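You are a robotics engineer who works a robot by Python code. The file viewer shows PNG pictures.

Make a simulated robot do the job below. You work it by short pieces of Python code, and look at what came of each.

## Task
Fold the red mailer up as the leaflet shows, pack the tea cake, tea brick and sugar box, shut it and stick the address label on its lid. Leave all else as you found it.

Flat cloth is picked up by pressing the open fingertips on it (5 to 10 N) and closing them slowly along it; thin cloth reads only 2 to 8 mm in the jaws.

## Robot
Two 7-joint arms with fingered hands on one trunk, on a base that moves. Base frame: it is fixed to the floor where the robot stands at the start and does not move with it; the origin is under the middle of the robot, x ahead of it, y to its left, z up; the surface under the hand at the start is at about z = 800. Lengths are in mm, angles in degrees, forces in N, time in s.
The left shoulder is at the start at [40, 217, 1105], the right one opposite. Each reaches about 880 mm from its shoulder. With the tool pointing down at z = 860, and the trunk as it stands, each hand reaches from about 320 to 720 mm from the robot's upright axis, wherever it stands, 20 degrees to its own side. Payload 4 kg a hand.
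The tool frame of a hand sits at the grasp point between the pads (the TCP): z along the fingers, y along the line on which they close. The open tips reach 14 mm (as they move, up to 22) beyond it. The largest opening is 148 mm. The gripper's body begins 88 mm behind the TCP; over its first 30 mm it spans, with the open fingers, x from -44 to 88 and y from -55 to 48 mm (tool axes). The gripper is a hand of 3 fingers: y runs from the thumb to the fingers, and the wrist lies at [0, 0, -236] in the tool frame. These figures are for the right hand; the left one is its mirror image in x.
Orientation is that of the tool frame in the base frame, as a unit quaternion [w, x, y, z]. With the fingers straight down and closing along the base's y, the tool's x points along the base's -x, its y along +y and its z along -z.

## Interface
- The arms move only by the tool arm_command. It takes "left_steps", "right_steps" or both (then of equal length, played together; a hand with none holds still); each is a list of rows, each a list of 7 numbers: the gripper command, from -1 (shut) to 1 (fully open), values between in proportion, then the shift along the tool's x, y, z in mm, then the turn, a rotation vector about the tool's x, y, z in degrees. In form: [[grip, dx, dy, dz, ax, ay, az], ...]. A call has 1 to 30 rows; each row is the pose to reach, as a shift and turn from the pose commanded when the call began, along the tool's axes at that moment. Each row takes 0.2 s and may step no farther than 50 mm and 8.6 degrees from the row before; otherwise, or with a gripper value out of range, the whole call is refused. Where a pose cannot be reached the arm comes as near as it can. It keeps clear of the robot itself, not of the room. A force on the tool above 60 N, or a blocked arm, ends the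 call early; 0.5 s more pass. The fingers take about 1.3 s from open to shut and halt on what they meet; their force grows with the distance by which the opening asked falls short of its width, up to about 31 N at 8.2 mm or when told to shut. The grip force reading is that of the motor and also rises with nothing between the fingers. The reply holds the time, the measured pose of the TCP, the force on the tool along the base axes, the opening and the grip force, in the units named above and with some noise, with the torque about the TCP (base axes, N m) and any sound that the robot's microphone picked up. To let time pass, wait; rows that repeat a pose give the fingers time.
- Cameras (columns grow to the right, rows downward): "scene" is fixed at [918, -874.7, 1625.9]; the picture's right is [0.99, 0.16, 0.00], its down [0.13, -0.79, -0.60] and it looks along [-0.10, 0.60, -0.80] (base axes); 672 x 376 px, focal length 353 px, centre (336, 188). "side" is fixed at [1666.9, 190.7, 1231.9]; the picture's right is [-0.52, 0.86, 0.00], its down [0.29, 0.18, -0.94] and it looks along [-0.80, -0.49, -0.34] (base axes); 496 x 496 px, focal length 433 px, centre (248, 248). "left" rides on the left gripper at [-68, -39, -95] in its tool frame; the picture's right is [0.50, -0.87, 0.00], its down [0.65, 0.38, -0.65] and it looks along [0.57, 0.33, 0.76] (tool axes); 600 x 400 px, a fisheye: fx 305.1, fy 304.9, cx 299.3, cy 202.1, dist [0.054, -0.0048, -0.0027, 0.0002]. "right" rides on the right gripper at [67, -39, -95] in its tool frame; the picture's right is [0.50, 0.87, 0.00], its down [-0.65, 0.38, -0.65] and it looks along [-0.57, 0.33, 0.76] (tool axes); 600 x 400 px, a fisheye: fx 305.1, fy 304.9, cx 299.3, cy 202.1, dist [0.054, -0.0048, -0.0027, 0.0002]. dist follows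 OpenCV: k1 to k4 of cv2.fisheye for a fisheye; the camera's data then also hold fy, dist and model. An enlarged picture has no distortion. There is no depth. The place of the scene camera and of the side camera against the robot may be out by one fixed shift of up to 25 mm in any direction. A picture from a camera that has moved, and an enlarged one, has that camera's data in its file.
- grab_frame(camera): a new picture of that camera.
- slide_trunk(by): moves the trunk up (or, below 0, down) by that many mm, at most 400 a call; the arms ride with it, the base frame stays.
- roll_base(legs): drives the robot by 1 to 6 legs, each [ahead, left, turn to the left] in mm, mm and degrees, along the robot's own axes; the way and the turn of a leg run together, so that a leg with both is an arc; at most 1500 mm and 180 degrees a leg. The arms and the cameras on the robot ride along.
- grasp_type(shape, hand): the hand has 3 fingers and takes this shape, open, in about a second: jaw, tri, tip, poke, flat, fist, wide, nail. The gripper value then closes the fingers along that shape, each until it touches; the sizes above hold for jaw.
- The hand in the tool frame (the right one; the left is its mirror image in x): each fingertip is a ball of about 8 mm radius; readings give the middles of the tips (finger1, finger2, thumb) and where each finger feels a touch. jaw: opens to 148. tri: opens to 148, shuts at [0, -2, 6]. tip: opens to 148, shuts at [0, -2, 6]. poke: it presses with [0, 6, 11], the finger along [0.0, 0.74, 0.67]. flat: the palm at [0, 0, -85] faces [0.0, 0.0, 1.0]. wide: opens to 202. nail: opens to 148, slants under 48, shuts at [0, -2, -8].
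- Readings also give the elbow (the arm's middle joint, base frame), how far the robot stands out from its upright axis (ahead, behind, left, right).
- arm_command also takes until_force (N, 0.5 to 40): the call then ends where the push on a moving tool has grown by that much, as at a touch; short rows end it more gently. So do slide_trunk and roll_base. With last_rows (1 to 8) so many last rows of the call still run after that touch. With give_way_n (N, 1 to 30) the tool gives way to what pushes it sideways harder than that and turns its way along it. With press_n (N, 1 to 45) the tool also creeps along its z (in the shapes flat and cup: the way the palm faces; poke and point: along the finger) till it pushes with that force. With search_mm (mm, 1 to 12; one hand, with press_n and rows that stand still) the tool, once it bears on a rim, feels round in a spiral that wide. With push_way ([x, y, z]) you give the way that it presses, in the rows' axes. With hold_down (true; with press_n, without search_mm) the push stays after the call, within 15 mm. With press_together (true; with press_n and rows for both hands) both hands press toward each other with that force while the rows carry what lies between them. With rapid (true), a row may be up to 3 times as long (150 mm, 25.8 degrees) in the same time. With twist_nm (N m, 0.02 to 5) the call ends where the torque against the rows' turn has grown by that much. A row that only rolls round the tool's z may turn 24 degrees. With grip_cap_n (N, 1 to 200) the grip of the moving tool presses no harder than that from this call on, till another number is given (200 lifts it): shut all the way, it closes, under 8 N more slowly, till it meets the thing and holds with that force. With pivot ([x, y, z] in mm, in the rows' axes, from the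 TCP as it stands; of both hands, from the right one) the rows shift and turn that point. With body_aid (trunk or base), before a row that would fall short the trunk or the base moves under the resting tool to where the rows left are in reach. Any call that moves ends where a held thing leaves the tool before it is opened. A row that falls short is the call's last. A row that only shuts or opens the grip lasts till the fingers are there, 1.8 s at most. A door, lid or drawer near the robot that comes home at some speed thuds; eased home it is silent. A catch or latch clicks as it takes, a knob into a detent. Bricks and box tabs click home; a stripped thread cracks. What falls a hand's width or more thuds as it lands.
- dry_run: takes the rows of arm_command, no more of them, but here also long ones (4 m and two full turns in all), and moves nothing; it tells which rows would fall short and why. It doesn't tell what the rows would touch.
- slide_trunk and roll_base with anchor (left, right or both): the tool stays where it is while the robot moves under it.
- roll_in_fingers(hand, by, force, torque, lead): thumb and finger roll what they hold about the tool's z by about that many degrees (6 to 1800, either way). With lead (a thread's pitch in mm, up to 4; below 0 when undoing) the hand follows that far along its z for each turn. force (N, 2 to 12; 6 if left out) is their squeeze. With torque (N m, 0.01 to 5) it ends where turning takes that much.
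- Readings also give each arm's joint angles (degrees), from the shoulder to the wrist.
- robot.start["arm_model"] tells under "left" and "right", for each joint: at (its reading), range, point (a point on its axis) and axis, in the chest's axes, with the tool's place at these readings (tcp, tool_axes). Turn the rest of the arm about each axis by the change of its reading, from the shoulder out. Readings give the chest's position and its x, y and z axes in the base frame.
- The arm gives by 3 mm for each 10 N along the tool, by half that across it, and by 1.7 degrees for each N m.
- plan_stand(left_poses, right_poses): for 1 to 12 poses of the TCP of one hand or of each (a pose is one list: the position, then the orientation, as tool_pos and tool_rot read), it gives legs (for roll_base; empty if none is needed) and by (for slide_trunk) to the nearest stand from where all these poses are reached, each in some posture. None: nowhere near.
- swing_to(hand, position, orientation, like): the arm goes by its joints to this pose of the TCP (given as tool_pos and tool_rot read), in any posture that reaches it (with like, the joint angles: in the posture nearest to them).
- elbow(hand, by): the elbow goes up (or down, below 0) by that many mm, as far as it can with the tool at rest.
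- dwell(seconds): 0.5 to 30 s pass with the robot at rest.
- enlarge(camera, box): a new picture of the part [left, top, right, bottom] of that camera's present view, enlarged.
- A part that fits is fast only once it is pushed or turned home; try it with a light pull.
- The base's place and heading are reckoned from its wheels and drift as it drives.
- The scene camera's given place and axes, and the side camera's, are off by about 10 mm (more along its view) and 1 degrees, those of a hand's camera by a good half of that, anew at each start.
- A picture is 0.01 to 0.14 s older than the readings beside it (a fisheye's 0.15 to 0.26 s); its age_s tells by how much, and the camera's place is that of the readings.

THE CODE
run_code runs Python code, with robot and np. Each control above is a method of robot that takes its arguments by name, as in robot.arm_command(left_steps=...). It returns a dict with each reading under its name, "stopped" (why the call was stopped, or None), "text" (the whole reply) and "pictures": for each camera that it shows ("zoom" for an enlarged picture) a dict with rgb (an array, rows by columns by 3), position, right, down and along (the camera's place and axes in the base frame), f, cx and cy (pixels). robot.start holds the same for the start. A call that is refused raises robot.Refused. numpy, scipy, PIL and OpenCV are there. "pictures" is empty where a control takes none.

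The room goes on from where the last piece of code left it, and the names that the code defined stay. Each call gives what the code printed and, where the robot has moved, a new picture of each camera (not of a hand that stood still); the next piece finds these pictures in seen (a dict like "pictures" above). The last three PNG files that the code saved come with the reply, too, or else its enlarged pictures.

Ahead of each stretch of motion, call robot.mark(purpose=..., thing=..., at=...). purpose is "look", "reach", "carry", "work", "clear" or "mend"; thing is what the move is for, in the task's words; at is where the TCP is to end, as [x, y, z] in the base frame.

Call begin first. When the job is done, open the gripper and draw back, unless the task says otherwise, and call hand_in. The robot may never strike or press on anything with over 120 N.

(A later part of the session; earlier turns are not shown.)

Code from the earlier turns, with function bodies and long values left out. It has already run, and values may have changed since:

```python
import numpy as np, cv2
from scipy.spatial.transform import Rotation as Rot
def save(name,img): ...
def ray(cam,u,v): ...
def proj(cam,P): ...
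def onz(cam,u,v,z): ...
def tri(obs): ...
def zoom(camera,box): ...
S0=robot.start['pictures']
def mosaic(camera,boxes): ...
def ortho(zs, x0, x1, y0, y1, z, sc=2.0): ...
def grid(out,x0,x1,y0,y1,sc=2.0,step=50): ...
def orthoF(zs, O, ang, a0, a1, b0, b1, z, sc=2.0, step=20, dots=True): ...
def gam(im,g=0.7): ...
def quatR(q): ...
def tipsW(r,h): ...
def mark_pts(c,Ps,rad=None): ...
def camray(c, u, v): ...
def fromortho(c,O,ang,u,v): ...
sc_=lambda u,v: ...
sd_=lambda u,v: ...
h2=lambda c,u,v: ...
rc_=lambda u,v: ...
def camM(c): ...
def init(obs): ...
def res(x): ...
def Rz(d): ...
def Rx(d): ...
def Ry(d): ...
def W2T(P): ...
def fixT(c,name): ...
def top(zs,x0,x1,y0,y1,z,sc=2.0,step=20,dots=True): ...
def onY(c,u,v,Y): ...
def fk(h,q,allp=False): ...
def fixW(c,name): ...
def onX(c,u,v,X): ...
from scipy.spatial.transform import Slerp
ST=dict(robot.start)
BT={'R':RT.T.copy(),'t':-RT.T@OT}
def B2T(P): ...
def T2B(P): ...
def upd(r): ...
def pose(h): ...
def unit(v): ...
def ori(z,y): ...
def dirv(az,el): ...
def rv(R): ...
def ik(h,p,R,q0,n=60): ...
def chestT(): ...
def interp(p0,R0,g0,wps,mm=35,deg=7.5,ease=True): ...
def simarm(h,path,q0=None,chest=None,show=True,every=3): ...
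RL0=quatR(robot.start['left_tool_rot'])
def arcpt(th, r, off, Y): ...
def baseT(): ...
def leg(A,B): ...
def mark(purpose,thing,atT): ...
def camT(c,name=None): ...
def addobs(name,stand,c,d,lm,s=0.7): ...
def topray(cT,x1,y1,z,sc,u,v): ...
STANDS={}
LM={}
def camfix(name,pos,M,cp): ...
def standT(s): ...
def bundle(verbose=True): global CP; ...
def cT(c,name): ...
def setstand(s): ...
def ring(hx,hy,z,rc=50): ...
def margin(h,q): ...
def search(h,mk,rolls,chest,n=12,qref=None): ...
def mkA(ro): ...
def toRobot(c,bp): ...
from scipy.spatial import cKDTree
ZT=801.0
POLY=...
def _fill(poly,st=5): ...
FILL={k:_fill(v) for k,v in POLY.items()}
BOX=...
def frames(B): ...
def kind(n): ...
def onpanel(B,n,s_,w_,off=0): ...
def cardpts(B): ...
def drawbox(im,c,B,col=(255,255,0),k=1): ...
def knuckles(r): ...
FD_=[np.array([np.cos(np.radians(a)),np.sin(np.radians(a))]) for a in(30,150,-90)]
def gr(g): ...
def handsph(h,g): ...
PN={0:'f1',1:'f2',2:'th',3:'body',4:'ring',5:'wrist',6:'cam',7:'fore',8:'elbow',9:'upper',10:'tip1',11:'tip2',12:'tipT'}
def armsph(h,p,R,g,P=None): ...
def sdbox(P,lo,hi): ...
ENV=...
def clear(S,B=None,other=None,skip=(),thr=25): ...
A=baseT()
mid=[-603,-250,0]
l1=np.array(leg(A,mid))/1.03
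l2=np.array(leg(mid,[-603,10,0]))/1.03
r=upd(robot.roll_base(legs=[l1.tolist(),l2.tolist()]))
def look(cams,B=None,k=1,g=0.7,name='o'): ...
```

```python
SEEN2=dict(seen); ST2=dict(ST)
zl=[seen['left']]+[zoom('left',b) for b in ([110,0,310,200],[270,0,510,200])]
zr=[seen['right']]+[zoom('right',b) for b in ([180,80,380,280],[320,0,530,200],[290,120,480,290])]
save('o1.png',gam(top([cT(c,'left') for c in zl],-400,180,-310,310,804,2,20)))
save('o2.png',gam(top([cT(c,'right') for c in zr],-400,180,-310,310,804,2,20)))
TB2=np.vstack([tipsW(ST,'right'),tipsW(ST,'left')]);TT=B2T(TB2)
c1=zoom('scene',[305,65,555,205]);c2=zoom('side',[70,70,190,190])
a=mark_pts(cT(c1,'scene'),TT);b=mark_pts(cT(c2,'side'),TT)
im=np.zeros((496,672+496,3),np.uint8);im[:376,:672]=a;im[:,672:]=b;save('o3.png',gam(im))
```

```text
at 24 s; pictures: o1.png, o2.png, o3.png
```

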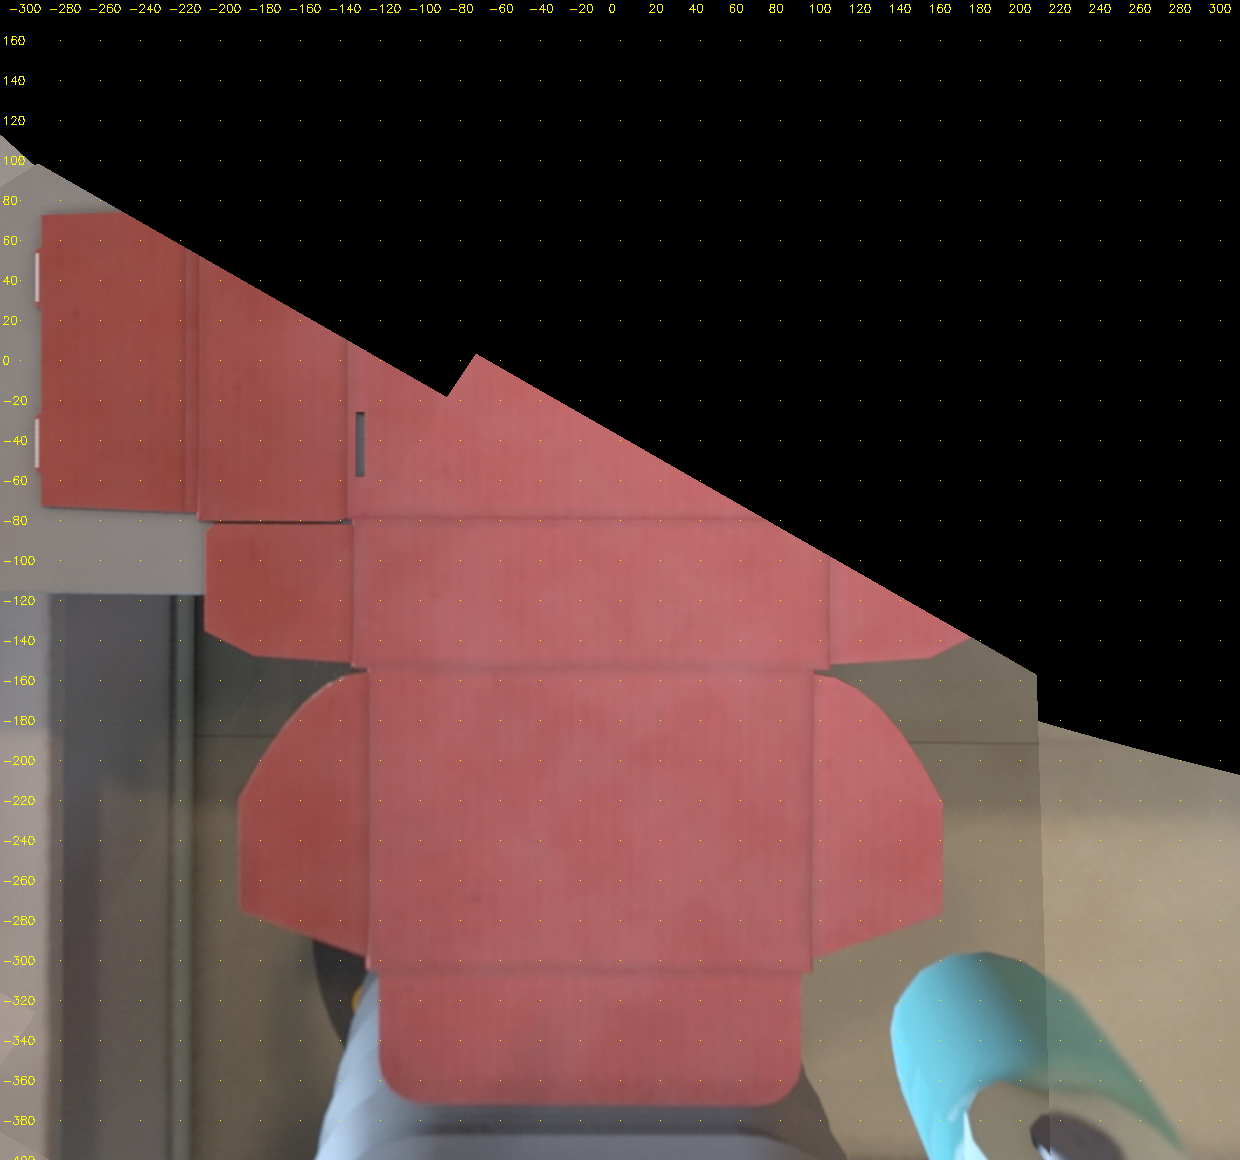

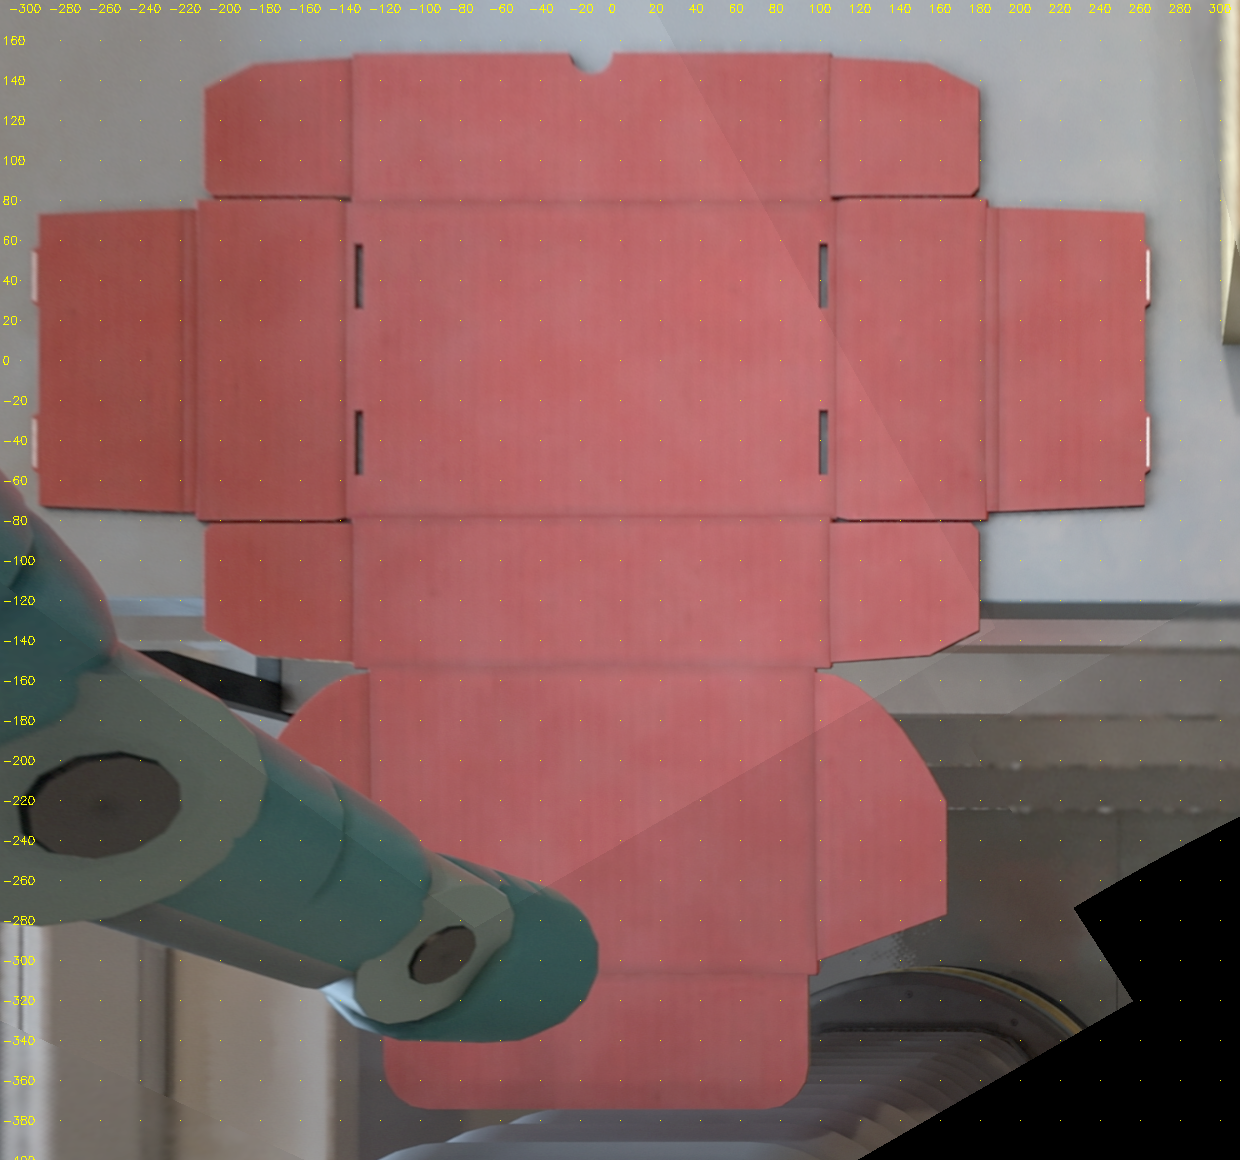

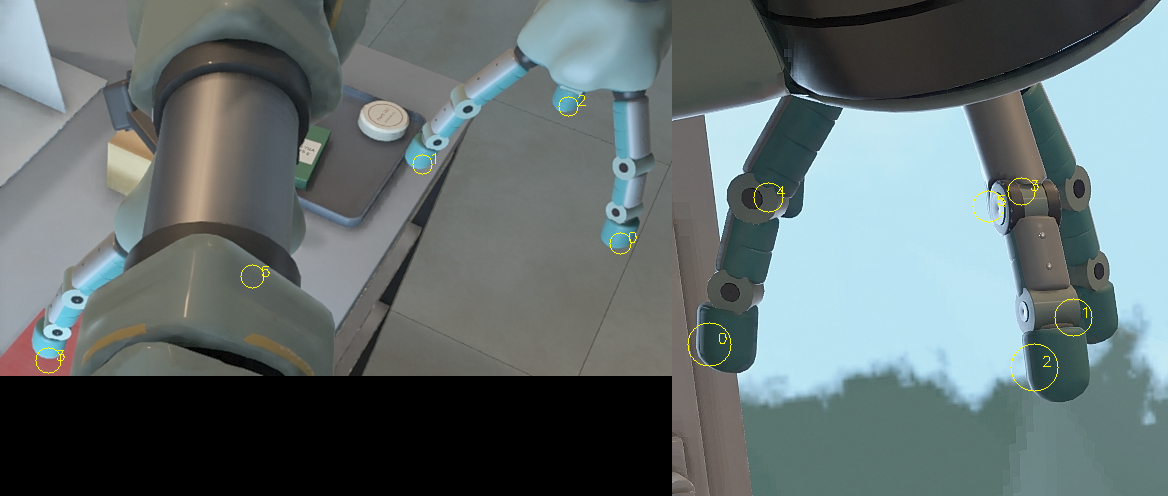

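```python
cl=SEEN2['left'];cr=SEEN2['right']
for n,(u,v) in dict(sRR=(360,444),iRF=(42,215),lidL=(812,972),lidR=(367,969),dustR=(240,910),dustL=(943,912),wallL=(829,669),wallR=(352,667)).items():
    addobs('left',2,cl,topray(cT(cl,'left'),180,310,804,2,u,v),n)
for n,(u,v) in dict(sLF=(823,276),sLR=(823,442),sRF=(358,276),sRR=(359,442),iLF=(1145,213),iLR=(1144,505),iRF=(40,215),lidL=(818,974),dustL=(946,913),earLR=(979,630),earLF=(979,89),wallL=(831,668),wallR=(355,667)).items():
    addobs('right',2,cr,topray(cT(cr,'right'),180,310,804,2,u,v),n)
for i,(u,v) in {3:(48,345),1:(419,157),0:(618,236),2:(567,101)}.items(): addobs('scene',2,S0['scene'],camray(c1,u,v),('B',TB2[i]),1.2)
for i,(u,v) in {0:(725,349),1:(1094,324),2:(1057,376)}.items(): addobs('side',2,S0['side'],camray(c2,u-672,v),('B',TB2[i]),1.2)
STANDS[2]=STANDS[1].copy();bundle();setstand(2)
for n in('sLF','sLR','sRF','sRR','lidL','lidR','tabNL'):print(n,LM[n])
print(baseT())
c=np.mean([LM[n] for n in('sLF','sLR','sRF','sRR')],0);BOX['x'],BOX['y']=c[:2]
CMD={}
def cur(h):
    if h in CMD: return CMD[h]
    p,R=pose(h); return p,R,GR[h]
GR={'left':1.,'right':1.}
def rows(h,path):
    p0,R0,_=cur(h); return [[float(np.clip(g,-1,1))]+[float(v) for v in R0.T@(p-p0)]+[float(v) for v in rv(R0.T@R)] for p,R,g in path]
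def plan(h,wps,**k): return interp(*cur(h),wps,**k)
def stretch(path,n,start):
    """resample a path to n rows"""
    if len(path)==n: return path
    full=[start]+list(path);s=np.arange(len(full));u=np.arange(1,n+1)/n*(len(full)-1)
    P=np.array([np.interp(u,s,np.array([f[0] for f in full])[:,k]) for k in range(3)]).T
    R=Slerp(s,Rot.from_matrix(np.array([f[1] for f in full])))(np.minimum(u,s[-1])).as_matrix();G=np.interp(u,s,[f[2] for f in full])
    return list(zip(P,R,G))
def status(r,hs=('left','right')):
    print('t=%.1f'%ST['clock'],'stopped:',r['stopped'],[l for l in r['text'].split('\n') if l.split(':')[0] not in ST and l.strip()],{k:v for k,v in r.items() if 'sound' in k or 'touch' in k or 'hear' in k})
    for h in hs:
        p,R=pose(h); print(' ',h,'p',p,'z',(R[:,2]*100).round(),'F',BT['R']@np.array(ST[h+'_wrist_force']),'M',np.round(BT['R']@np.array(ST[h+'_wrist_torque']),2).tolist(),'w',ST[h+'_width'],'gf',ST[h+'_gripper_force'],'q',np.round(ST[h+'_joint angles']),'elb',B2T(ST[h+'_elbow']).round())
def go(left=None,right=None,dry=False,**kw):
    P={h:p for h,p in(('left',left),('right',right)) if p is not None};n=max(len(p) for p in P.values())
    P={h:stretch(p,n,cur(h)) for h,p in P.items()}
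    if dry:
        m=min(n,30);r=robot.dry_run(**{h+'_steps':rows(h,stretch(p,m,cur(h))) for h,p in P.items()});print(r['text']);return r
    k=int(np.ceil(n/30));cuts=np.linspace(0,n,k+1).round().astype(int)
    for a,b in zip(cuts[:-1],cuts[1:]):
        r=upd(robot.arm_command(**{h+'_steps':rows(h,p[a:b]) for h,p in P.items()},**kw))
        for h,p in P.items():
            GR[h]=p[b-1][2]; pm,Rm=pose(h)
            if r['stopped'] or any(x in kw for x in('press_n','give_way_n')) or np.linalg.norm(pm-p[b-1][0])>12: CMD.pop(h,None)
            else: CMD[h]=p[b-1]
        if r['stopped']: break
    status(r,list(P)); return r
def jpath(h,q0,q1,g0,g1,n):
    cp,cR=chestT();out=[];p0,R0=fk(h,q0);pm,Rm,_=cur(h);dp=pm-(cR@p0+cp);dR=Rm@(cR@R0).T
    for t in np.arange(1,n+1)/n:
        p,R=fk(h,np.array(q0)+(np.array(q1)-q0)*t);out.append((cR@p+cp+dp*(1-t),Rot.from_rotvec(np.radians(rv(dR))*(1-t)).as_matrix()@cR@R,g0+(g1-g0)*min(1,t*1.5)))
    return out
def check(h,path,B=None,other=None,skip=(),thr=25,every=2,q0=None):
    o=simarm(h,path,q0=q0,show=False)
    for i,((p,R,g),(q,e,P)) in enumerate(zip(path,o)):
        if i%every==0 or i==len(path)-1 or e>2:
            b=B[i] if isinstance(B,list) else B
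            print(i,p.round(),q.round(),'elb',P[3].round(),'E%.0f'%e if e>1 else '',clear(armsph(h,p,R,g,P),b,other,skip,thr))
    return o
RH=ori([0,0,-1],dirv(60,0))   # thumb toward 240 deg, a finger to the front
pathL=plan('left',[([-17,12,900],RH,0.93),([-17,12,832],RH,0.93)])
oL=check('left',pathL,BOX,every=4)
SL=armsph('left',np.array([-17,12,818]),RH,0.93,simarm('left',[(np.array([-17,12,818]),RH,1)],oL[-1][0],show=False)[0][2])
for a in(60,70,75):print(a,clear(SL,dict(BOX,rear=a),skip=('table','base'),thr=40))
RA=ori(dirv(60,20),[0,0,1]);cp,cR=chestT()
qA,e=ik('right',cR.T@(np.array([-235,-260,745])-cp),cR.T@RA,[5,45,-20,60,-70,100,30]);print(qA,e)
pathR=jpath('right',ST['right_joint angles'],qA,1,-1,22)
oR=check('right',pathR,BOX,thr=60)
```

```text
[[-15.64   5.02 -19.41  -0.43  -0.27   0.11]
 [-34.31 -16.08 -22.68   0.1    0.01  -0.32]
 [ -0.07  -2.42  11.34  -0.15   0.47   0.66]
 [  2.86  -0.34  -3.97   0.59   0.1   -0.22]] {1: array([-32.8,  18.4,   2.9]), 2: array([-31.6,   6.3,   3. ])} 56.70527053049358
[('scene', 2, 'tip', np.float64(4.0)), ('side', 0, 'wallR', np.float64(3.8)), ('scene', 2, 'tip', np.float64(2.9)), ('side', 0, 'tip', np.float64(2.2)), ('side', 1, 'tip', np.float64(2.0)), ('scene', 2, 'tip', np.float64(2.0)), ('side', 0, 'tip', np.float64(1.9)), ('scene', 1, 'tip', np.float64(1.9))]
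sLF [  41.3 -115.1  804.5]
sLR [ -42.  -115.2  804.6]
sRF [ 41.2 117.  804.5]
sRR [-41.8 116.8 804.5]
lidL [-306.8 -111.4  802.2]
lidR [-307.   112.5  801.5]
tabNL [-123.1 -732.5  801.8]
[-603.     1.6    0.2]
0 [ -92.   66. 1137.] [ 114.   18.  -97.   84. -105.  114.  -65.] elb [-235.  304. 1346.]  
4 [ -35.   25. 1012.] [ 101.    9. -101.   70. -109.  103.  -80.] elb [-202.  247. 1265.]  
8 [-17.  12. 881.] [  87.    4. -104.   60. -112.   91.  -92.] elb [-196.  217. 1179.]  
10 [-17.  12. 832.] [  82.    3. -105.   56. -113.   87.  -92.] elb [-200.  208. 1147.]  base/tipT:14 table/tip1:16 front/tip2:18 rear/tip1:22
60 front/tip2:8 rear/tip1:14 sidep/tip1:33 earRp/tip1:36
70 front/tip2:8 rear/tip1:14 tuck/fore:20 sidep/tip1:33 earRp/tip1:36
75 tuck/fore:0 front/tip2:8 rear/tip1:14 sidep/tip1:33 earRp/tip1:36 lid/fore:36
[  4.5  28.4 -18.1  38.7 -62.7 118.2   2.2] 0.183677289923888
0 [-218. -229. 1115.] [  97.   51.  -70.  117. -119.  138.  106.] elb [-311. -479. 1247.]  
2 [-214. -207. 1097.] [  90.   49.  -68.  110. -111.  133.   97.] elb [-300. -472. 1218.]  
4 [-209. -187. 1079.] [  83.   48.  -66.  102. -104.  129.   87.] elb [-295. -466. 1186.]  
6 [-202. -171. 1061.] [ 76.  46. -64.  95. -96. 126.  77.] elb [-294. -460. 1151.]  
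8 [-194. -160. 1041.] [ 68.  45. -61.  87. -89. 123.  66.] elb [-299. -454. 1113.]  
10 [-185. -155. 1016.] [ 59.  44. -58.  80. -81. 121.  55.] elb [-310. -448. 1074.]  
12 [-176. -157.  985.] [ 50.  42. -55.  72. -74. 119.  44.] elb [-328. -441. 1035.]  red/wrist:54
14 [-170. -167.  946.] [ 41.  41. -51.  65. -68. 118.  33.] elb [-353. -434.  996.]  tray/wrist:52 block/wrist:57
16 [-171. -185.  898.] [ 31.  39. -47.  57. -61. 118.  23.] elb [-387. -425.  960.]  table/wrist:-13 tray/wrist:13 earRm/th:46
18 [-184. -210.  841.] [ 22.  36. -42.  50. -55. 117.  12.] elb [-427. -415.  928.]  table/body:23 dustm/th:43 earRm/th:46
20 [-213. -242.  778.] [ 12.  34. -37.  43. -49. 116.   3.] elb [-473. -404.  903.]  dustm/tip1:53
21 [-235. -260.  745.] [  7.  33. -35.  39. -47. 116.  -2.] elb [-498. -398.  893.]
at 24 s; pictures: none, as the robot has not moved
```

```python
fR=lambda az,el:ori(dirv(az,el),dirv(az,el+90))
pathR=plan('right',[([-205,-205,1010],fR(75,-50),0),([-225,-225,880],fR(63,-15),-1),([-238,-235,770],fR(60,10),-1),([-222,-170,748],fR(60,18),-1),([-205,-70,760],RA,-1)],mm=38,deg=7)
oR=check('right',pathR,BOX,thr=60)
go(left=pathL,right=pathR,dry=True)
def arcA(th): 
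    B=dict(BOX,rear=th); r=np.interp(th,[0,70],[118,100]); return onpanel(B,'rear',r,-35,-16)
arc=[(arcA(t),RA,-1) for t in range(0,71,7)]
_=check('right',arc,[dict(BOX,rear=t) for t in range(0,71,7)],SL,q0=oR[-1][0],every=1)
```

```text
0 [-217. -235. 1115.] [  96.   53.  -68.  122. -122.  136.  113.] elb [-319. -488. 1243.]  
2 [-209. -218. 1081.] [  80.   57.  -55.  124. -118.  122.  123.] elb [-339. -506. 1185.]  
4 [-206. -208. 1044.] [  62.   62.  -44.  127. -112.  103.  131.] elb [-381. -527. 1135.]  
6 [-205. -205. 1003.] [  41.   68.  -35.  128. -105.   80.  133.] elb [-441. -546. 1104.]  
8 [-211. -211.  958.] [ 15.  73. -26. 127. -91.  51. 126.] elb [-503. -560. 1096.]  
10 [-220. -221.  908.] [ -8.  68. -16. 120. -68.  38.  98.] elb [-553. -549. 1055.]  
12 [-229. -228.  851.] [-16.  50.  -8. 105. -58.  52.  67.] elb [-598. -493.  968.]  dustm/tipT:53
14 [-237. -234.  786.] [-12.  37. -10.  80. -55.  76.  37.] elb [-593. -429.  908.]  dustm/tip1:42
16 [-228. -197.  752.] [ -3.  27. -15.  61. -56.  92.  19.] elb [-551. -373.  874.]  dustm/f1:37
18 [-213. -122.  749.] [ -1.  19. -17.  59. -57.  89.  18.] elb [-536. -324.  855.]  dustm/f1:34 lid/f1:37 tuck/f1:59 rear/f2:60
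20 [-205.  -70.  760.] [ -1.  14. -18.  63. -58.  82.  20.] elb [-537. -295.  847.]  dustm/f2:25 lid/f1:25 rear/f2:44 earRm/f2:46 tuck/f1:49
every row is in reach
left fingertips at the last pose, as now bent (base frame): [[764.0, -389.0, 827.0], [840.0, -508.0, 827.0], [906.0, -382.0, 827.0]]
right fingertips at the last pose, as now bent (base frame): [[1087.0, -497.0, 802.0], [1010.0, -377.0, 801.0], [1013.0, -460.0, 686.0]]
0 [-196.  -34.  786.] [ -2.  12. -18.  72. -58.  73.  27.] elb [-544. -281.  844.]  lid/f1:-2 dustm/body:2 rear/f2:23
1 [-196.  -34.  801.] [ -3.  12. -18.  76. -58.  70.  31.] elb [-550. -285.  845.]  lid/f2:-2 dustm/f2:7 rear/f2:22
2 [-193.  -34.  815.] [ -3.  13. -18.  80. -58.  68.  34.] elb [-553. -288.  845.]  lid/f2:-4 dustm/f2:7 rear/f2:21
3 [-189.  -34.  828.] [ -3.  13. -18.  83. -58.  65.  37.] elb [-553. -291.  846.]  lid/f2:-4 dustm/f2:7 rear/f2:20
4 [-184.  -34.  840.] [ -3.  14. -18.  85. -58.  63.  40.] elb [-551. -294.  847.]  lid/f2:-5 dustm/f2:7 rear/f2:19
5 [-177.  -34.  852.] [ -3.  14. -18.  87. -58.  61.  43.] elb [-547. -296.  847.]  lid/f2:-6 dustm/f2:7 rear/f2:19
6 [-169.  -34.  862.] [ -2.  15. -18.  88. -58.  59.  45.] elb [-542. -298.  848.]  lid/f2:-6 dustm/f2:7 rear/f2:18
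7 [-160.  -34.  872.] [ -0.  15. -18.  89. -58.  58.  47.] elb [-534. -300.  849.]  lid/f2:-6 dustm/f2:7 rear/f2:18
8 [-150.  -34.  879.] [  1.  15. -18.  89. -59.  57.  49.] elb [-525. -300.  850.]  lid/f2:-6 dustm/f2:7 rear/th:16
9 [-139.  -34.  886.] [  3.  15. -18.  89. -59.  56.  51.] elb [-515. -301.  851.]  lid/f2:-6 dustm/f2:7 rear/th:14
10 [-128.  -34.  891.] [  4.  15. -18.  88. -59.  56.  52.] elb [-505. -300.  852.]  lid/f2:-6 dustm/f2:7 rear/th:12 earRm/f2:24
at 24 s; pictures: scene, side
```

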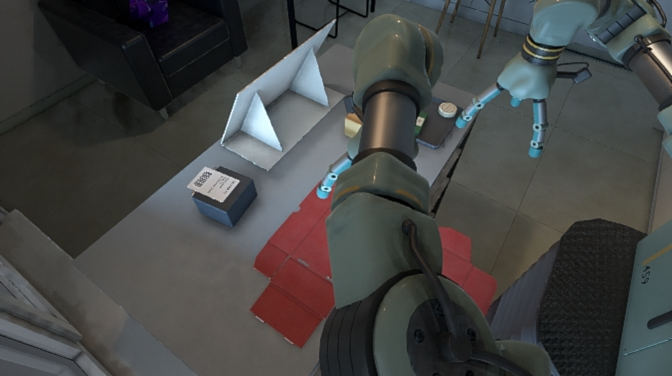

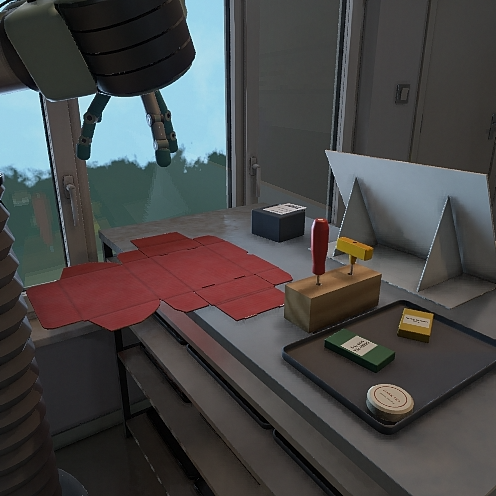

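```python
mark('reach','red mailer',[-17,12,832])
r=go(left=pathL,right=pathR); print(r['text'])
_=look([('side',[0,130,300,430])],BOX,k=2)
```

```text
t=29.1 stopped: None [] {}
  left p [-16.3  10.8 832.7] z [   0.    0. -100.] F [-0.4  0.4  0.5] M [-0.04, -0.02, -0.01] w 144.0 gf 0.0 q [  84.    4. -106.   58. -112.   86.  -90.] elb [-199.  209. 1152.]
  right p [-204.8  -69.7  761. ] z [47. 81. 34.] F [-0.3  0.1  0.5] M [0.03, 0.01, 0.0] w 0.1 gf 30.7 q [ -1.  14. -18.  65. -57.  81.  20.] elb [-542. -300.  851.]
clock: 29.1
left_tool_pos: [836.6, -425.6, 832.7]
left_tool_rot: [0.002, 0.877, -0.48, -0.002]
left_wrist_force: [0.2, -0.5, 0.5]
left_wrist_torque: [0.04, 0.0, -0.01]
left_width: 144.0
left_gripper_force: 0.0
left_shape: jaw
left_fingertips: [[-68.9, 39.8, 5.6], [69.1, 39.5, 5.6], [0.0, -80.5, 5.9]]
left_joint angles: [83.5, 3.5, -106.4, 58.0, -112.1, 85.8, -90.0]
left_elbow: [907.6, -685.3, 1152.5]
right_tool_pos: [1041.0, -440.7, 761.0]
right_tool_rot: [0.719, 0.502, -0.276, -0.393]
right_wrist_force: [0.2, -0.2, 0.5]
right_wrist_torque: [-0.03, 0.0, 0.0]
right_width: 0.1
right_gripper_force: 30.7
right_shape: jaw
right_fingertips: [[4.7, 2.6, 6.7], [-5.3, 3.2, 7.0], [-0.1, -6.3, 4.9]]
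right_joint angles: [-1.3, 14.4, -18.5, 64.6, -56.8, 81.3, 20.4]
right_elbow: [1446.1, -390.8, 850.8]
left joints allow a turn about the tool's z of: [80.0, -280.0]
right joints allow a turn about the tool's z of: [220.0, -190.0]
trunk travel left (down, up): [-375.0, 131.0]
robot x, y, heading: [1362.0, -686.8, 152.8]
stands out: [674.0, 276.0, 287.0, 365.0]
chest position: [1358.3, -681.1, 1203.5]
chest axes: [[-0.8895, 0.457, -0.0038], [-0.457, -0.8895, 0.0007], [-0.0031, 0.0024, 1.0]]
at 29 s; pictures: scene, right, left, side, o0.png
```

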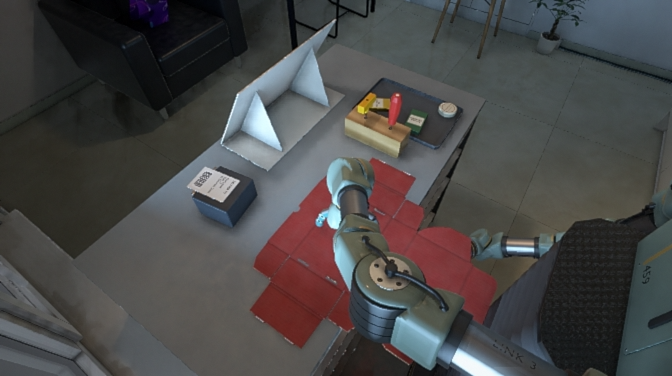

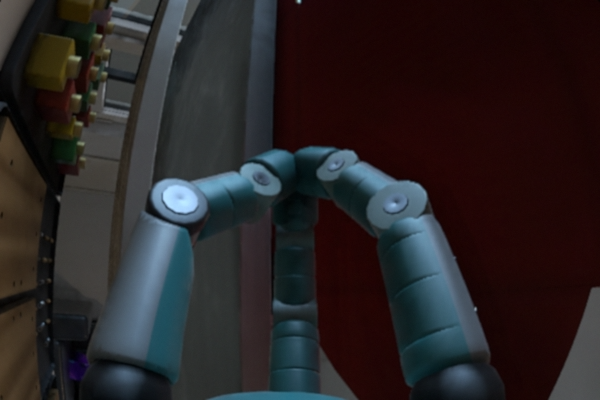

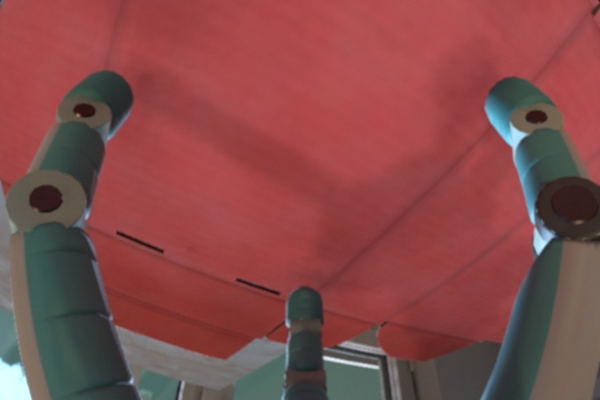

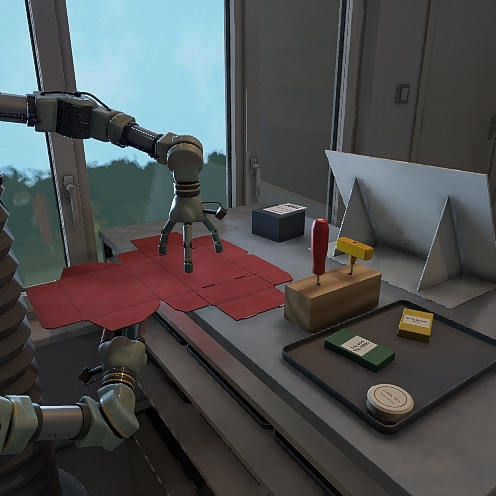

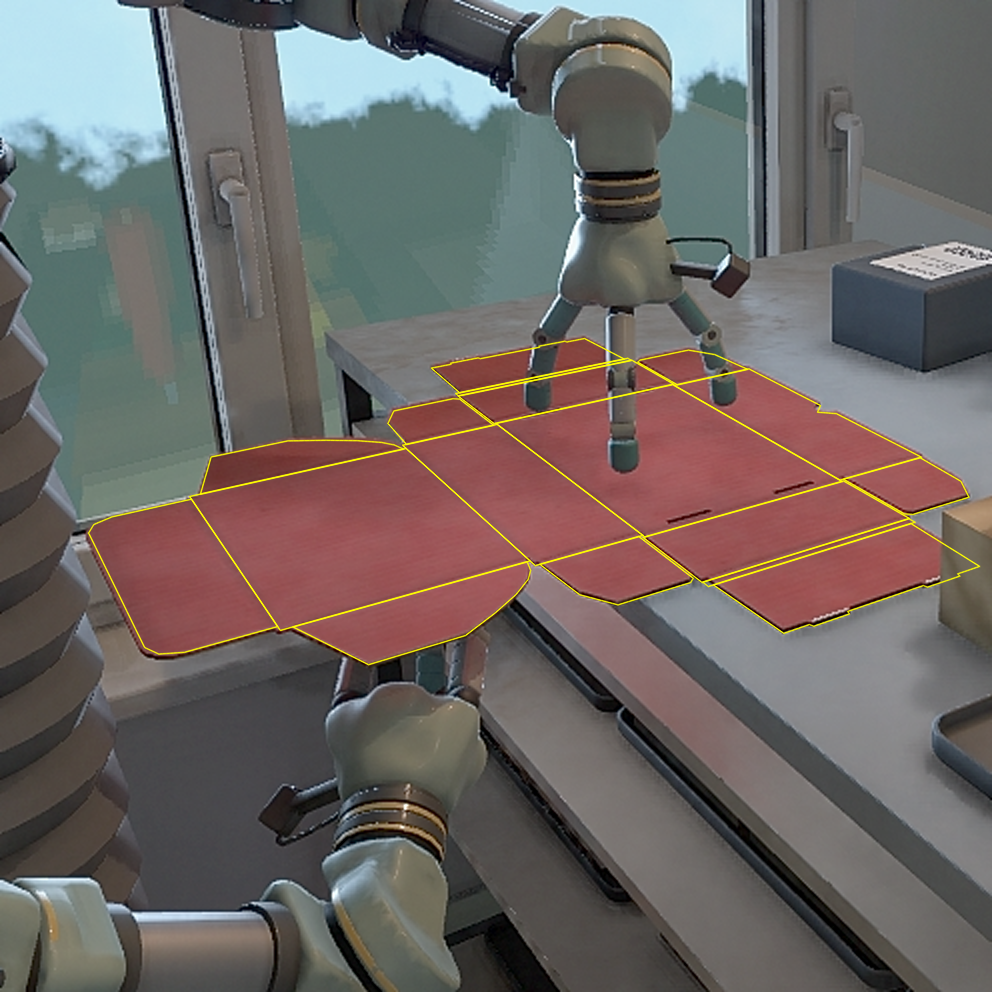

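```python
mark('work','red mailer',[-17,12,816])
p,R,g=cur('left')
path=[(p+[0,0,-d],R,g) for d in(6,10,12,12,12,12)]
r=go(left=path,press_n=12,hold_down=True); print(r['text'])
```

```text
t=30.7 stopped: None [] {'left_touch': [[-70.7, 41.1, 12.9], [72.9, 41.9, 12.6], [-0.1, -83.3, 12.6]]}
  left p [-15.8  11.6 814.9] z [   0.   -0. -100.] F [-0.7  1.4 13. ] M [-0.05, 0.25, -0.07] w 144.0 gf 0.1 q [  81.    2. -107.   54. -112.   84.  -92.] elb [-202.  204. 1141.]
clock: 30.7
left_tool_pos: [835.7, -426.1, 814.9]
left_tool_rot: [-0.001, 0.877, -0.481, -0.001]
left_wrist_force: [0.0, -1.6, 13.0]
left_mean force: [0.4, -0.88, 15.06]
left_still pressing with: 12
left_wrist_torque: [-0.07, -0.24, -0.07]
left_width: 144.0
left_gripper_force: 0.1
left_shape: jaw
left_fingertips: [[-68.9, 39.8, 5.6], [70.0, 40.2, 6.7], [0.0, -80.5, 5.9]]
left_touch: [[-70.7, 41.1, 12.9], [72.9, 41.9, 12.6], [-0.1, -83.3, 12.6]]
left_joint angles: [81.4, 2.4, -106.6, 54.5, -111.7, 84.3, -91.7]
left_elbow: [912.2, -682.5, 1141.3]
right_tool_pos: [1042.0, -441.6, 761.3]
right_tool_rot: [0.719, 0.502, -0.275, -0.393]
right_wrist_force: [-0.6, 0.4, -0.2]
right_mean force: [-0.14, -0.12, -0.1]
right_wrist_torque: [-0.04, 0.03, 0.0]
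right_width: 0.1
right_gripper_force: 31.5
right_shape: jaw
right_fingertips: [[4.7, 2.6, 6.7], [-5.3, 3.2, 7.0], [-0.1, -6.3, 4.9]]
right_joint angles: [-1.2, 14.3, -18.5, 64.6, -56.8, 81.2, 20.6]
right_elbow: [1446.1, -390.8, 850.8]
left joints allow a turn about the tool's z of: [80.0, -280.0]
trunk travel left (down, up): [-375.0, 131.0]
robot x, y, heading: [1362.0, -686.9, 152.8]
stands out: [676.0, 276.0, 280.0, 365.0]
chest position: [1360.3, -681.8, 1204.0]
chest axes: [[-0.8895, 0.457, -0.0023], [-0.457, -0.8895, 0.0007], [-0.0017, 0.0017, 1.0]]
at 31 s; pictures: scene, left, side
```

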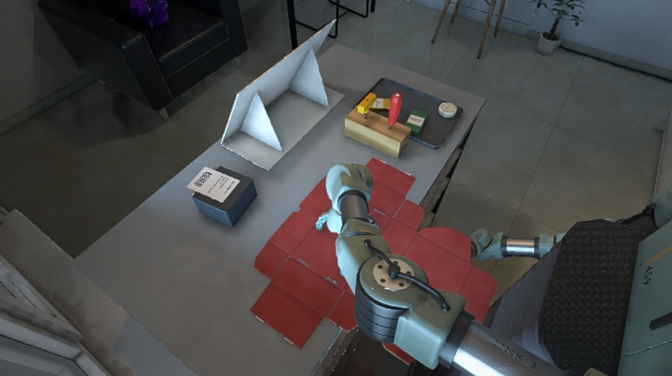

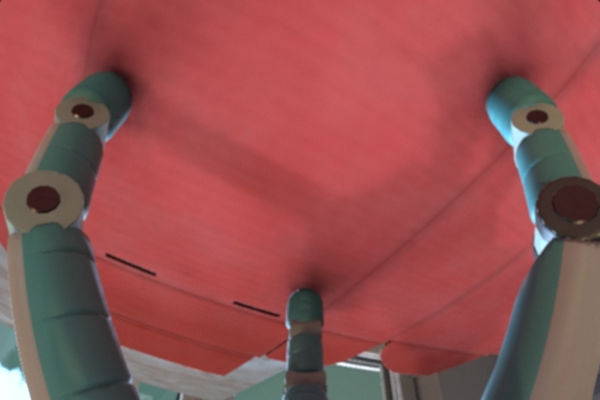

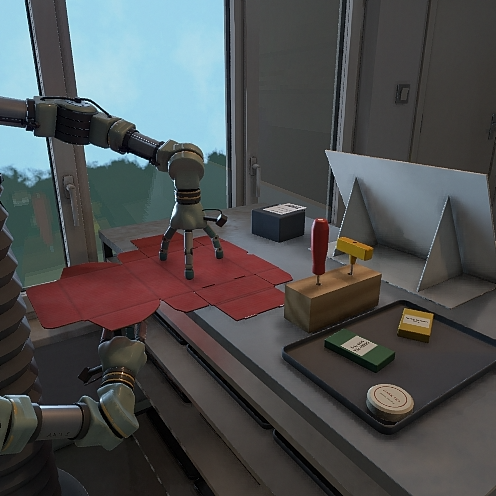

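```python
ZT=800.;ENV['table'][1][2]=800.
def arcA(th): 
    B=dict(BOX,rear=th); r=np.interp(th,[0,70],[118,100]); return onpanel(B,'rear',r,-35,-20)
path=plan('right',[(arcA(t),RA,-1) for t in (0,10,20,30,40,50,60)],mm=16)
mark('work','red mailer rear wall',path[-1][0])
r=go(right=path); status(r,['left']); print([l for l in r['text'].split('\n') if 'touch' in l or 'press' in l or 'mean' in l])
_=look([('side',[0,80,300,380])],dict(BOX,rear=60),k=2)
```

```text
t=33.5 stopped: None [] {'left_touch': [[-69.6, 40.3, 12.0], [73.2, 42.0, 12.2], [1.2, -83.9, 11.9]], 'right_touch': [None, [-26.1, 13.7, -2.8], None]}
  right p [-148.5  -33.9  881.6] z [47. 81. 34.] F [-3.5  0.8 -2.3] M [0.0, 0.0, -0.03] w 0.1 gf 31.1 q [  1.  15. -18.  90. -58.  56.  50.] elb [-525. -303.  851.]
t=33.5 stopped: None [] {'left_touch': [[-69.6, 40.3, 12.0], [73.2, 42.0, 12.2], [1.2, -83.9, 11.9]], 'right_touch': [None, [-26.1, 13.7, -2.8], None]}
  left p [-15.7  11.5 814.9] z [   0.   -0. -100.] F [ 0.5 -0.2 11.4] M [-0.0, 0.13, 0.11] w 142.5 gf 0.0 q [  81.    2. -106.   55. -112.   84.  -91.] elb [-203.  205. 1142.]
['left_still pressing with: 12', 'left_touch: [[-69.6, 40.3, 12.0], [73.2, 42.0, 12.2], [1.2, -83.9, 11.9]]', 'right_touch: [-, [-26.1, 13.7, -2.8], -]']
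at 34 s; pictures: scene, right, side, o0.png
```

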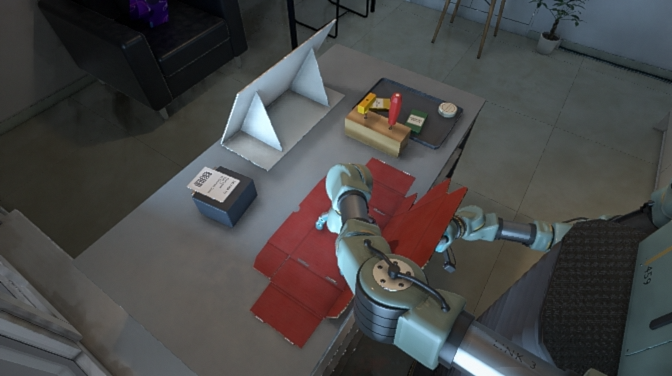

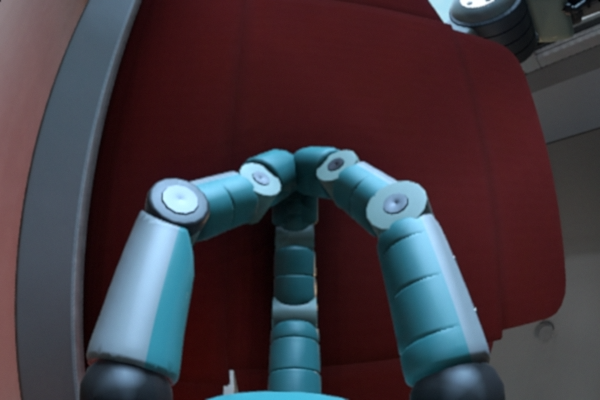

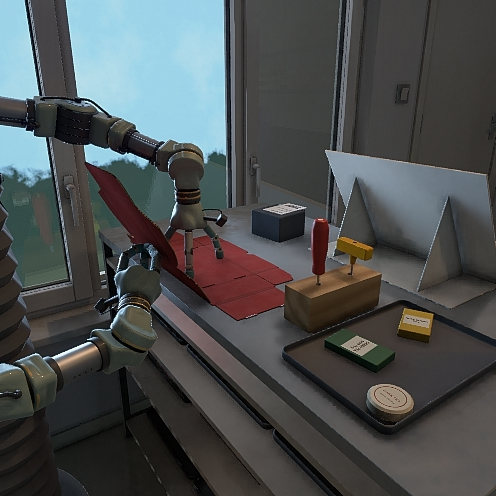

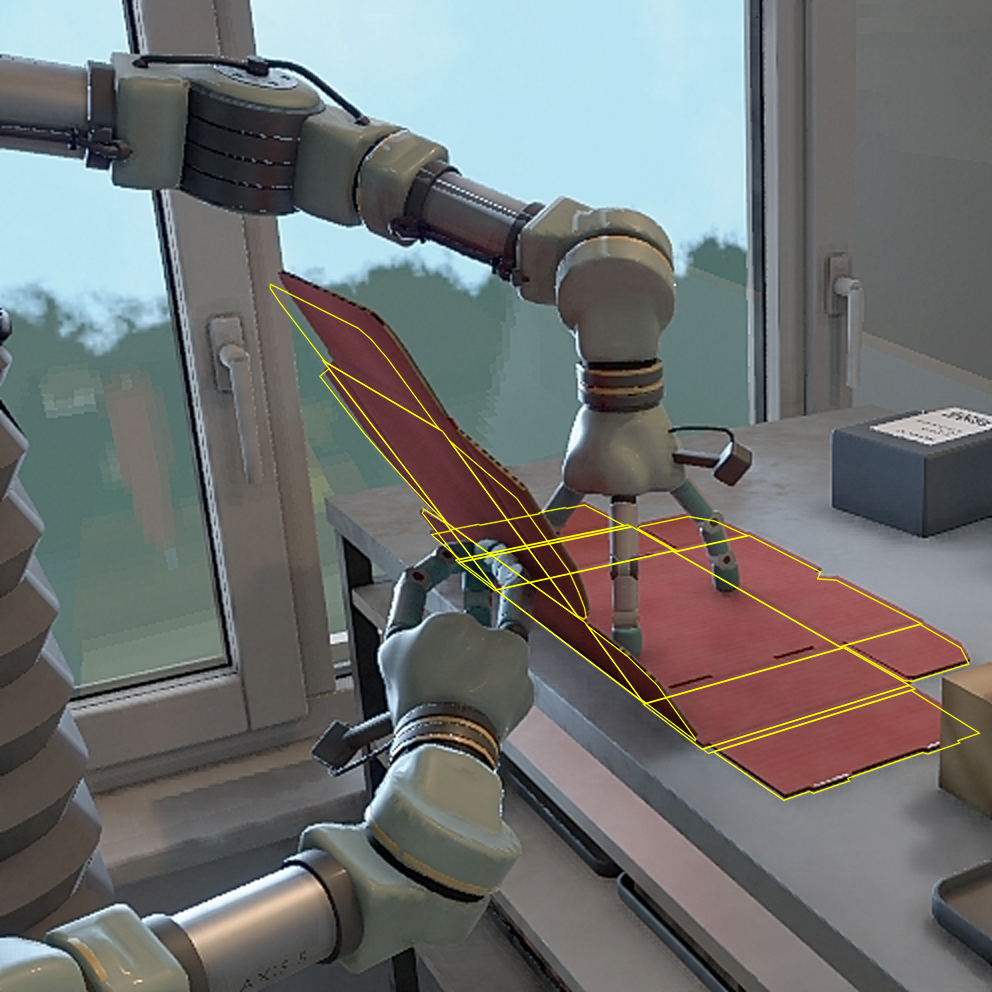

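```python
path=plan('right',[(arcA(66),RA,-1)],mm=8,ease=False)
path+=[path[-1]]
path+=interp(*path[-1],[([-195,-75,850],RA,-1),([-275,-215,800],RA,-1)],mm=35)
_=check('right',path,dict(BOX,rear=50),every=2)
mark('clear','red mailer rear wall',path[-1][0])
r=go(right=path)
_=look([('side',[0,80,300,380]),('scene',[230,110,510,376])],dict(BOX,rear=50),k=2)
```

```text
0 [-142.  -34.  883.] [  3.  15. -19.  88. -58.  56.  50.] elb [-518. -302.  851.]  lid/th:-11 dustm/f2:-8 rear/th:7 earRm/body:20
2 [-138.  -34.  886.] [  3.  15. -19.  88. -58.  56.  50.] elb [-513. -302.  852.]  lid/f1:-9 dustm/f2:-7 rear/th:4 earRm/body:15
4 [-176.  -58.  862.] [ -2.  17. -17.  88. -57.  61.  44.] elb [-549. -315.  852.]  dustm/f2:13 lid/f2:13
6 [-214.  -97.  838.] [ -8.  20. -14.  87. -55.  69.  38.] elb [-581. -336.  858.]  
8 [-246. -145.  818.] [-12.  24. -11.  83. -54.  78.  31.] elb [-602. -360.  870.]  
10 [-271. -202.  802.] [-14.  28.  -9.  76. -53.  89.  23.] elb [-610. -388.  883.]  
11 [-275. -215.  800.] [-14.  29.  -9.  75. -53.  92.  22.] elb [-609. -393.  886.]  
t=36.7 stopped: None [] {'left_touch': [[-70.4, 40.4, 13.3], [73.2, 41.9, 11.9], [0.7, -83.9, 12.6]]}
  right p [-276.3 -214.6  799.8] z [47. 81. 34.] F [ 0.6 -0.3  0.6] M [0.02, 0.03, 0.0] w 0.1 gf 31.0 q [-15.  30.  -9.  76. -52.  91.  22.] elb [-612. -394.  887.]
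at 37 s; pictures: scene, right, side, o0.png, o1.png
```

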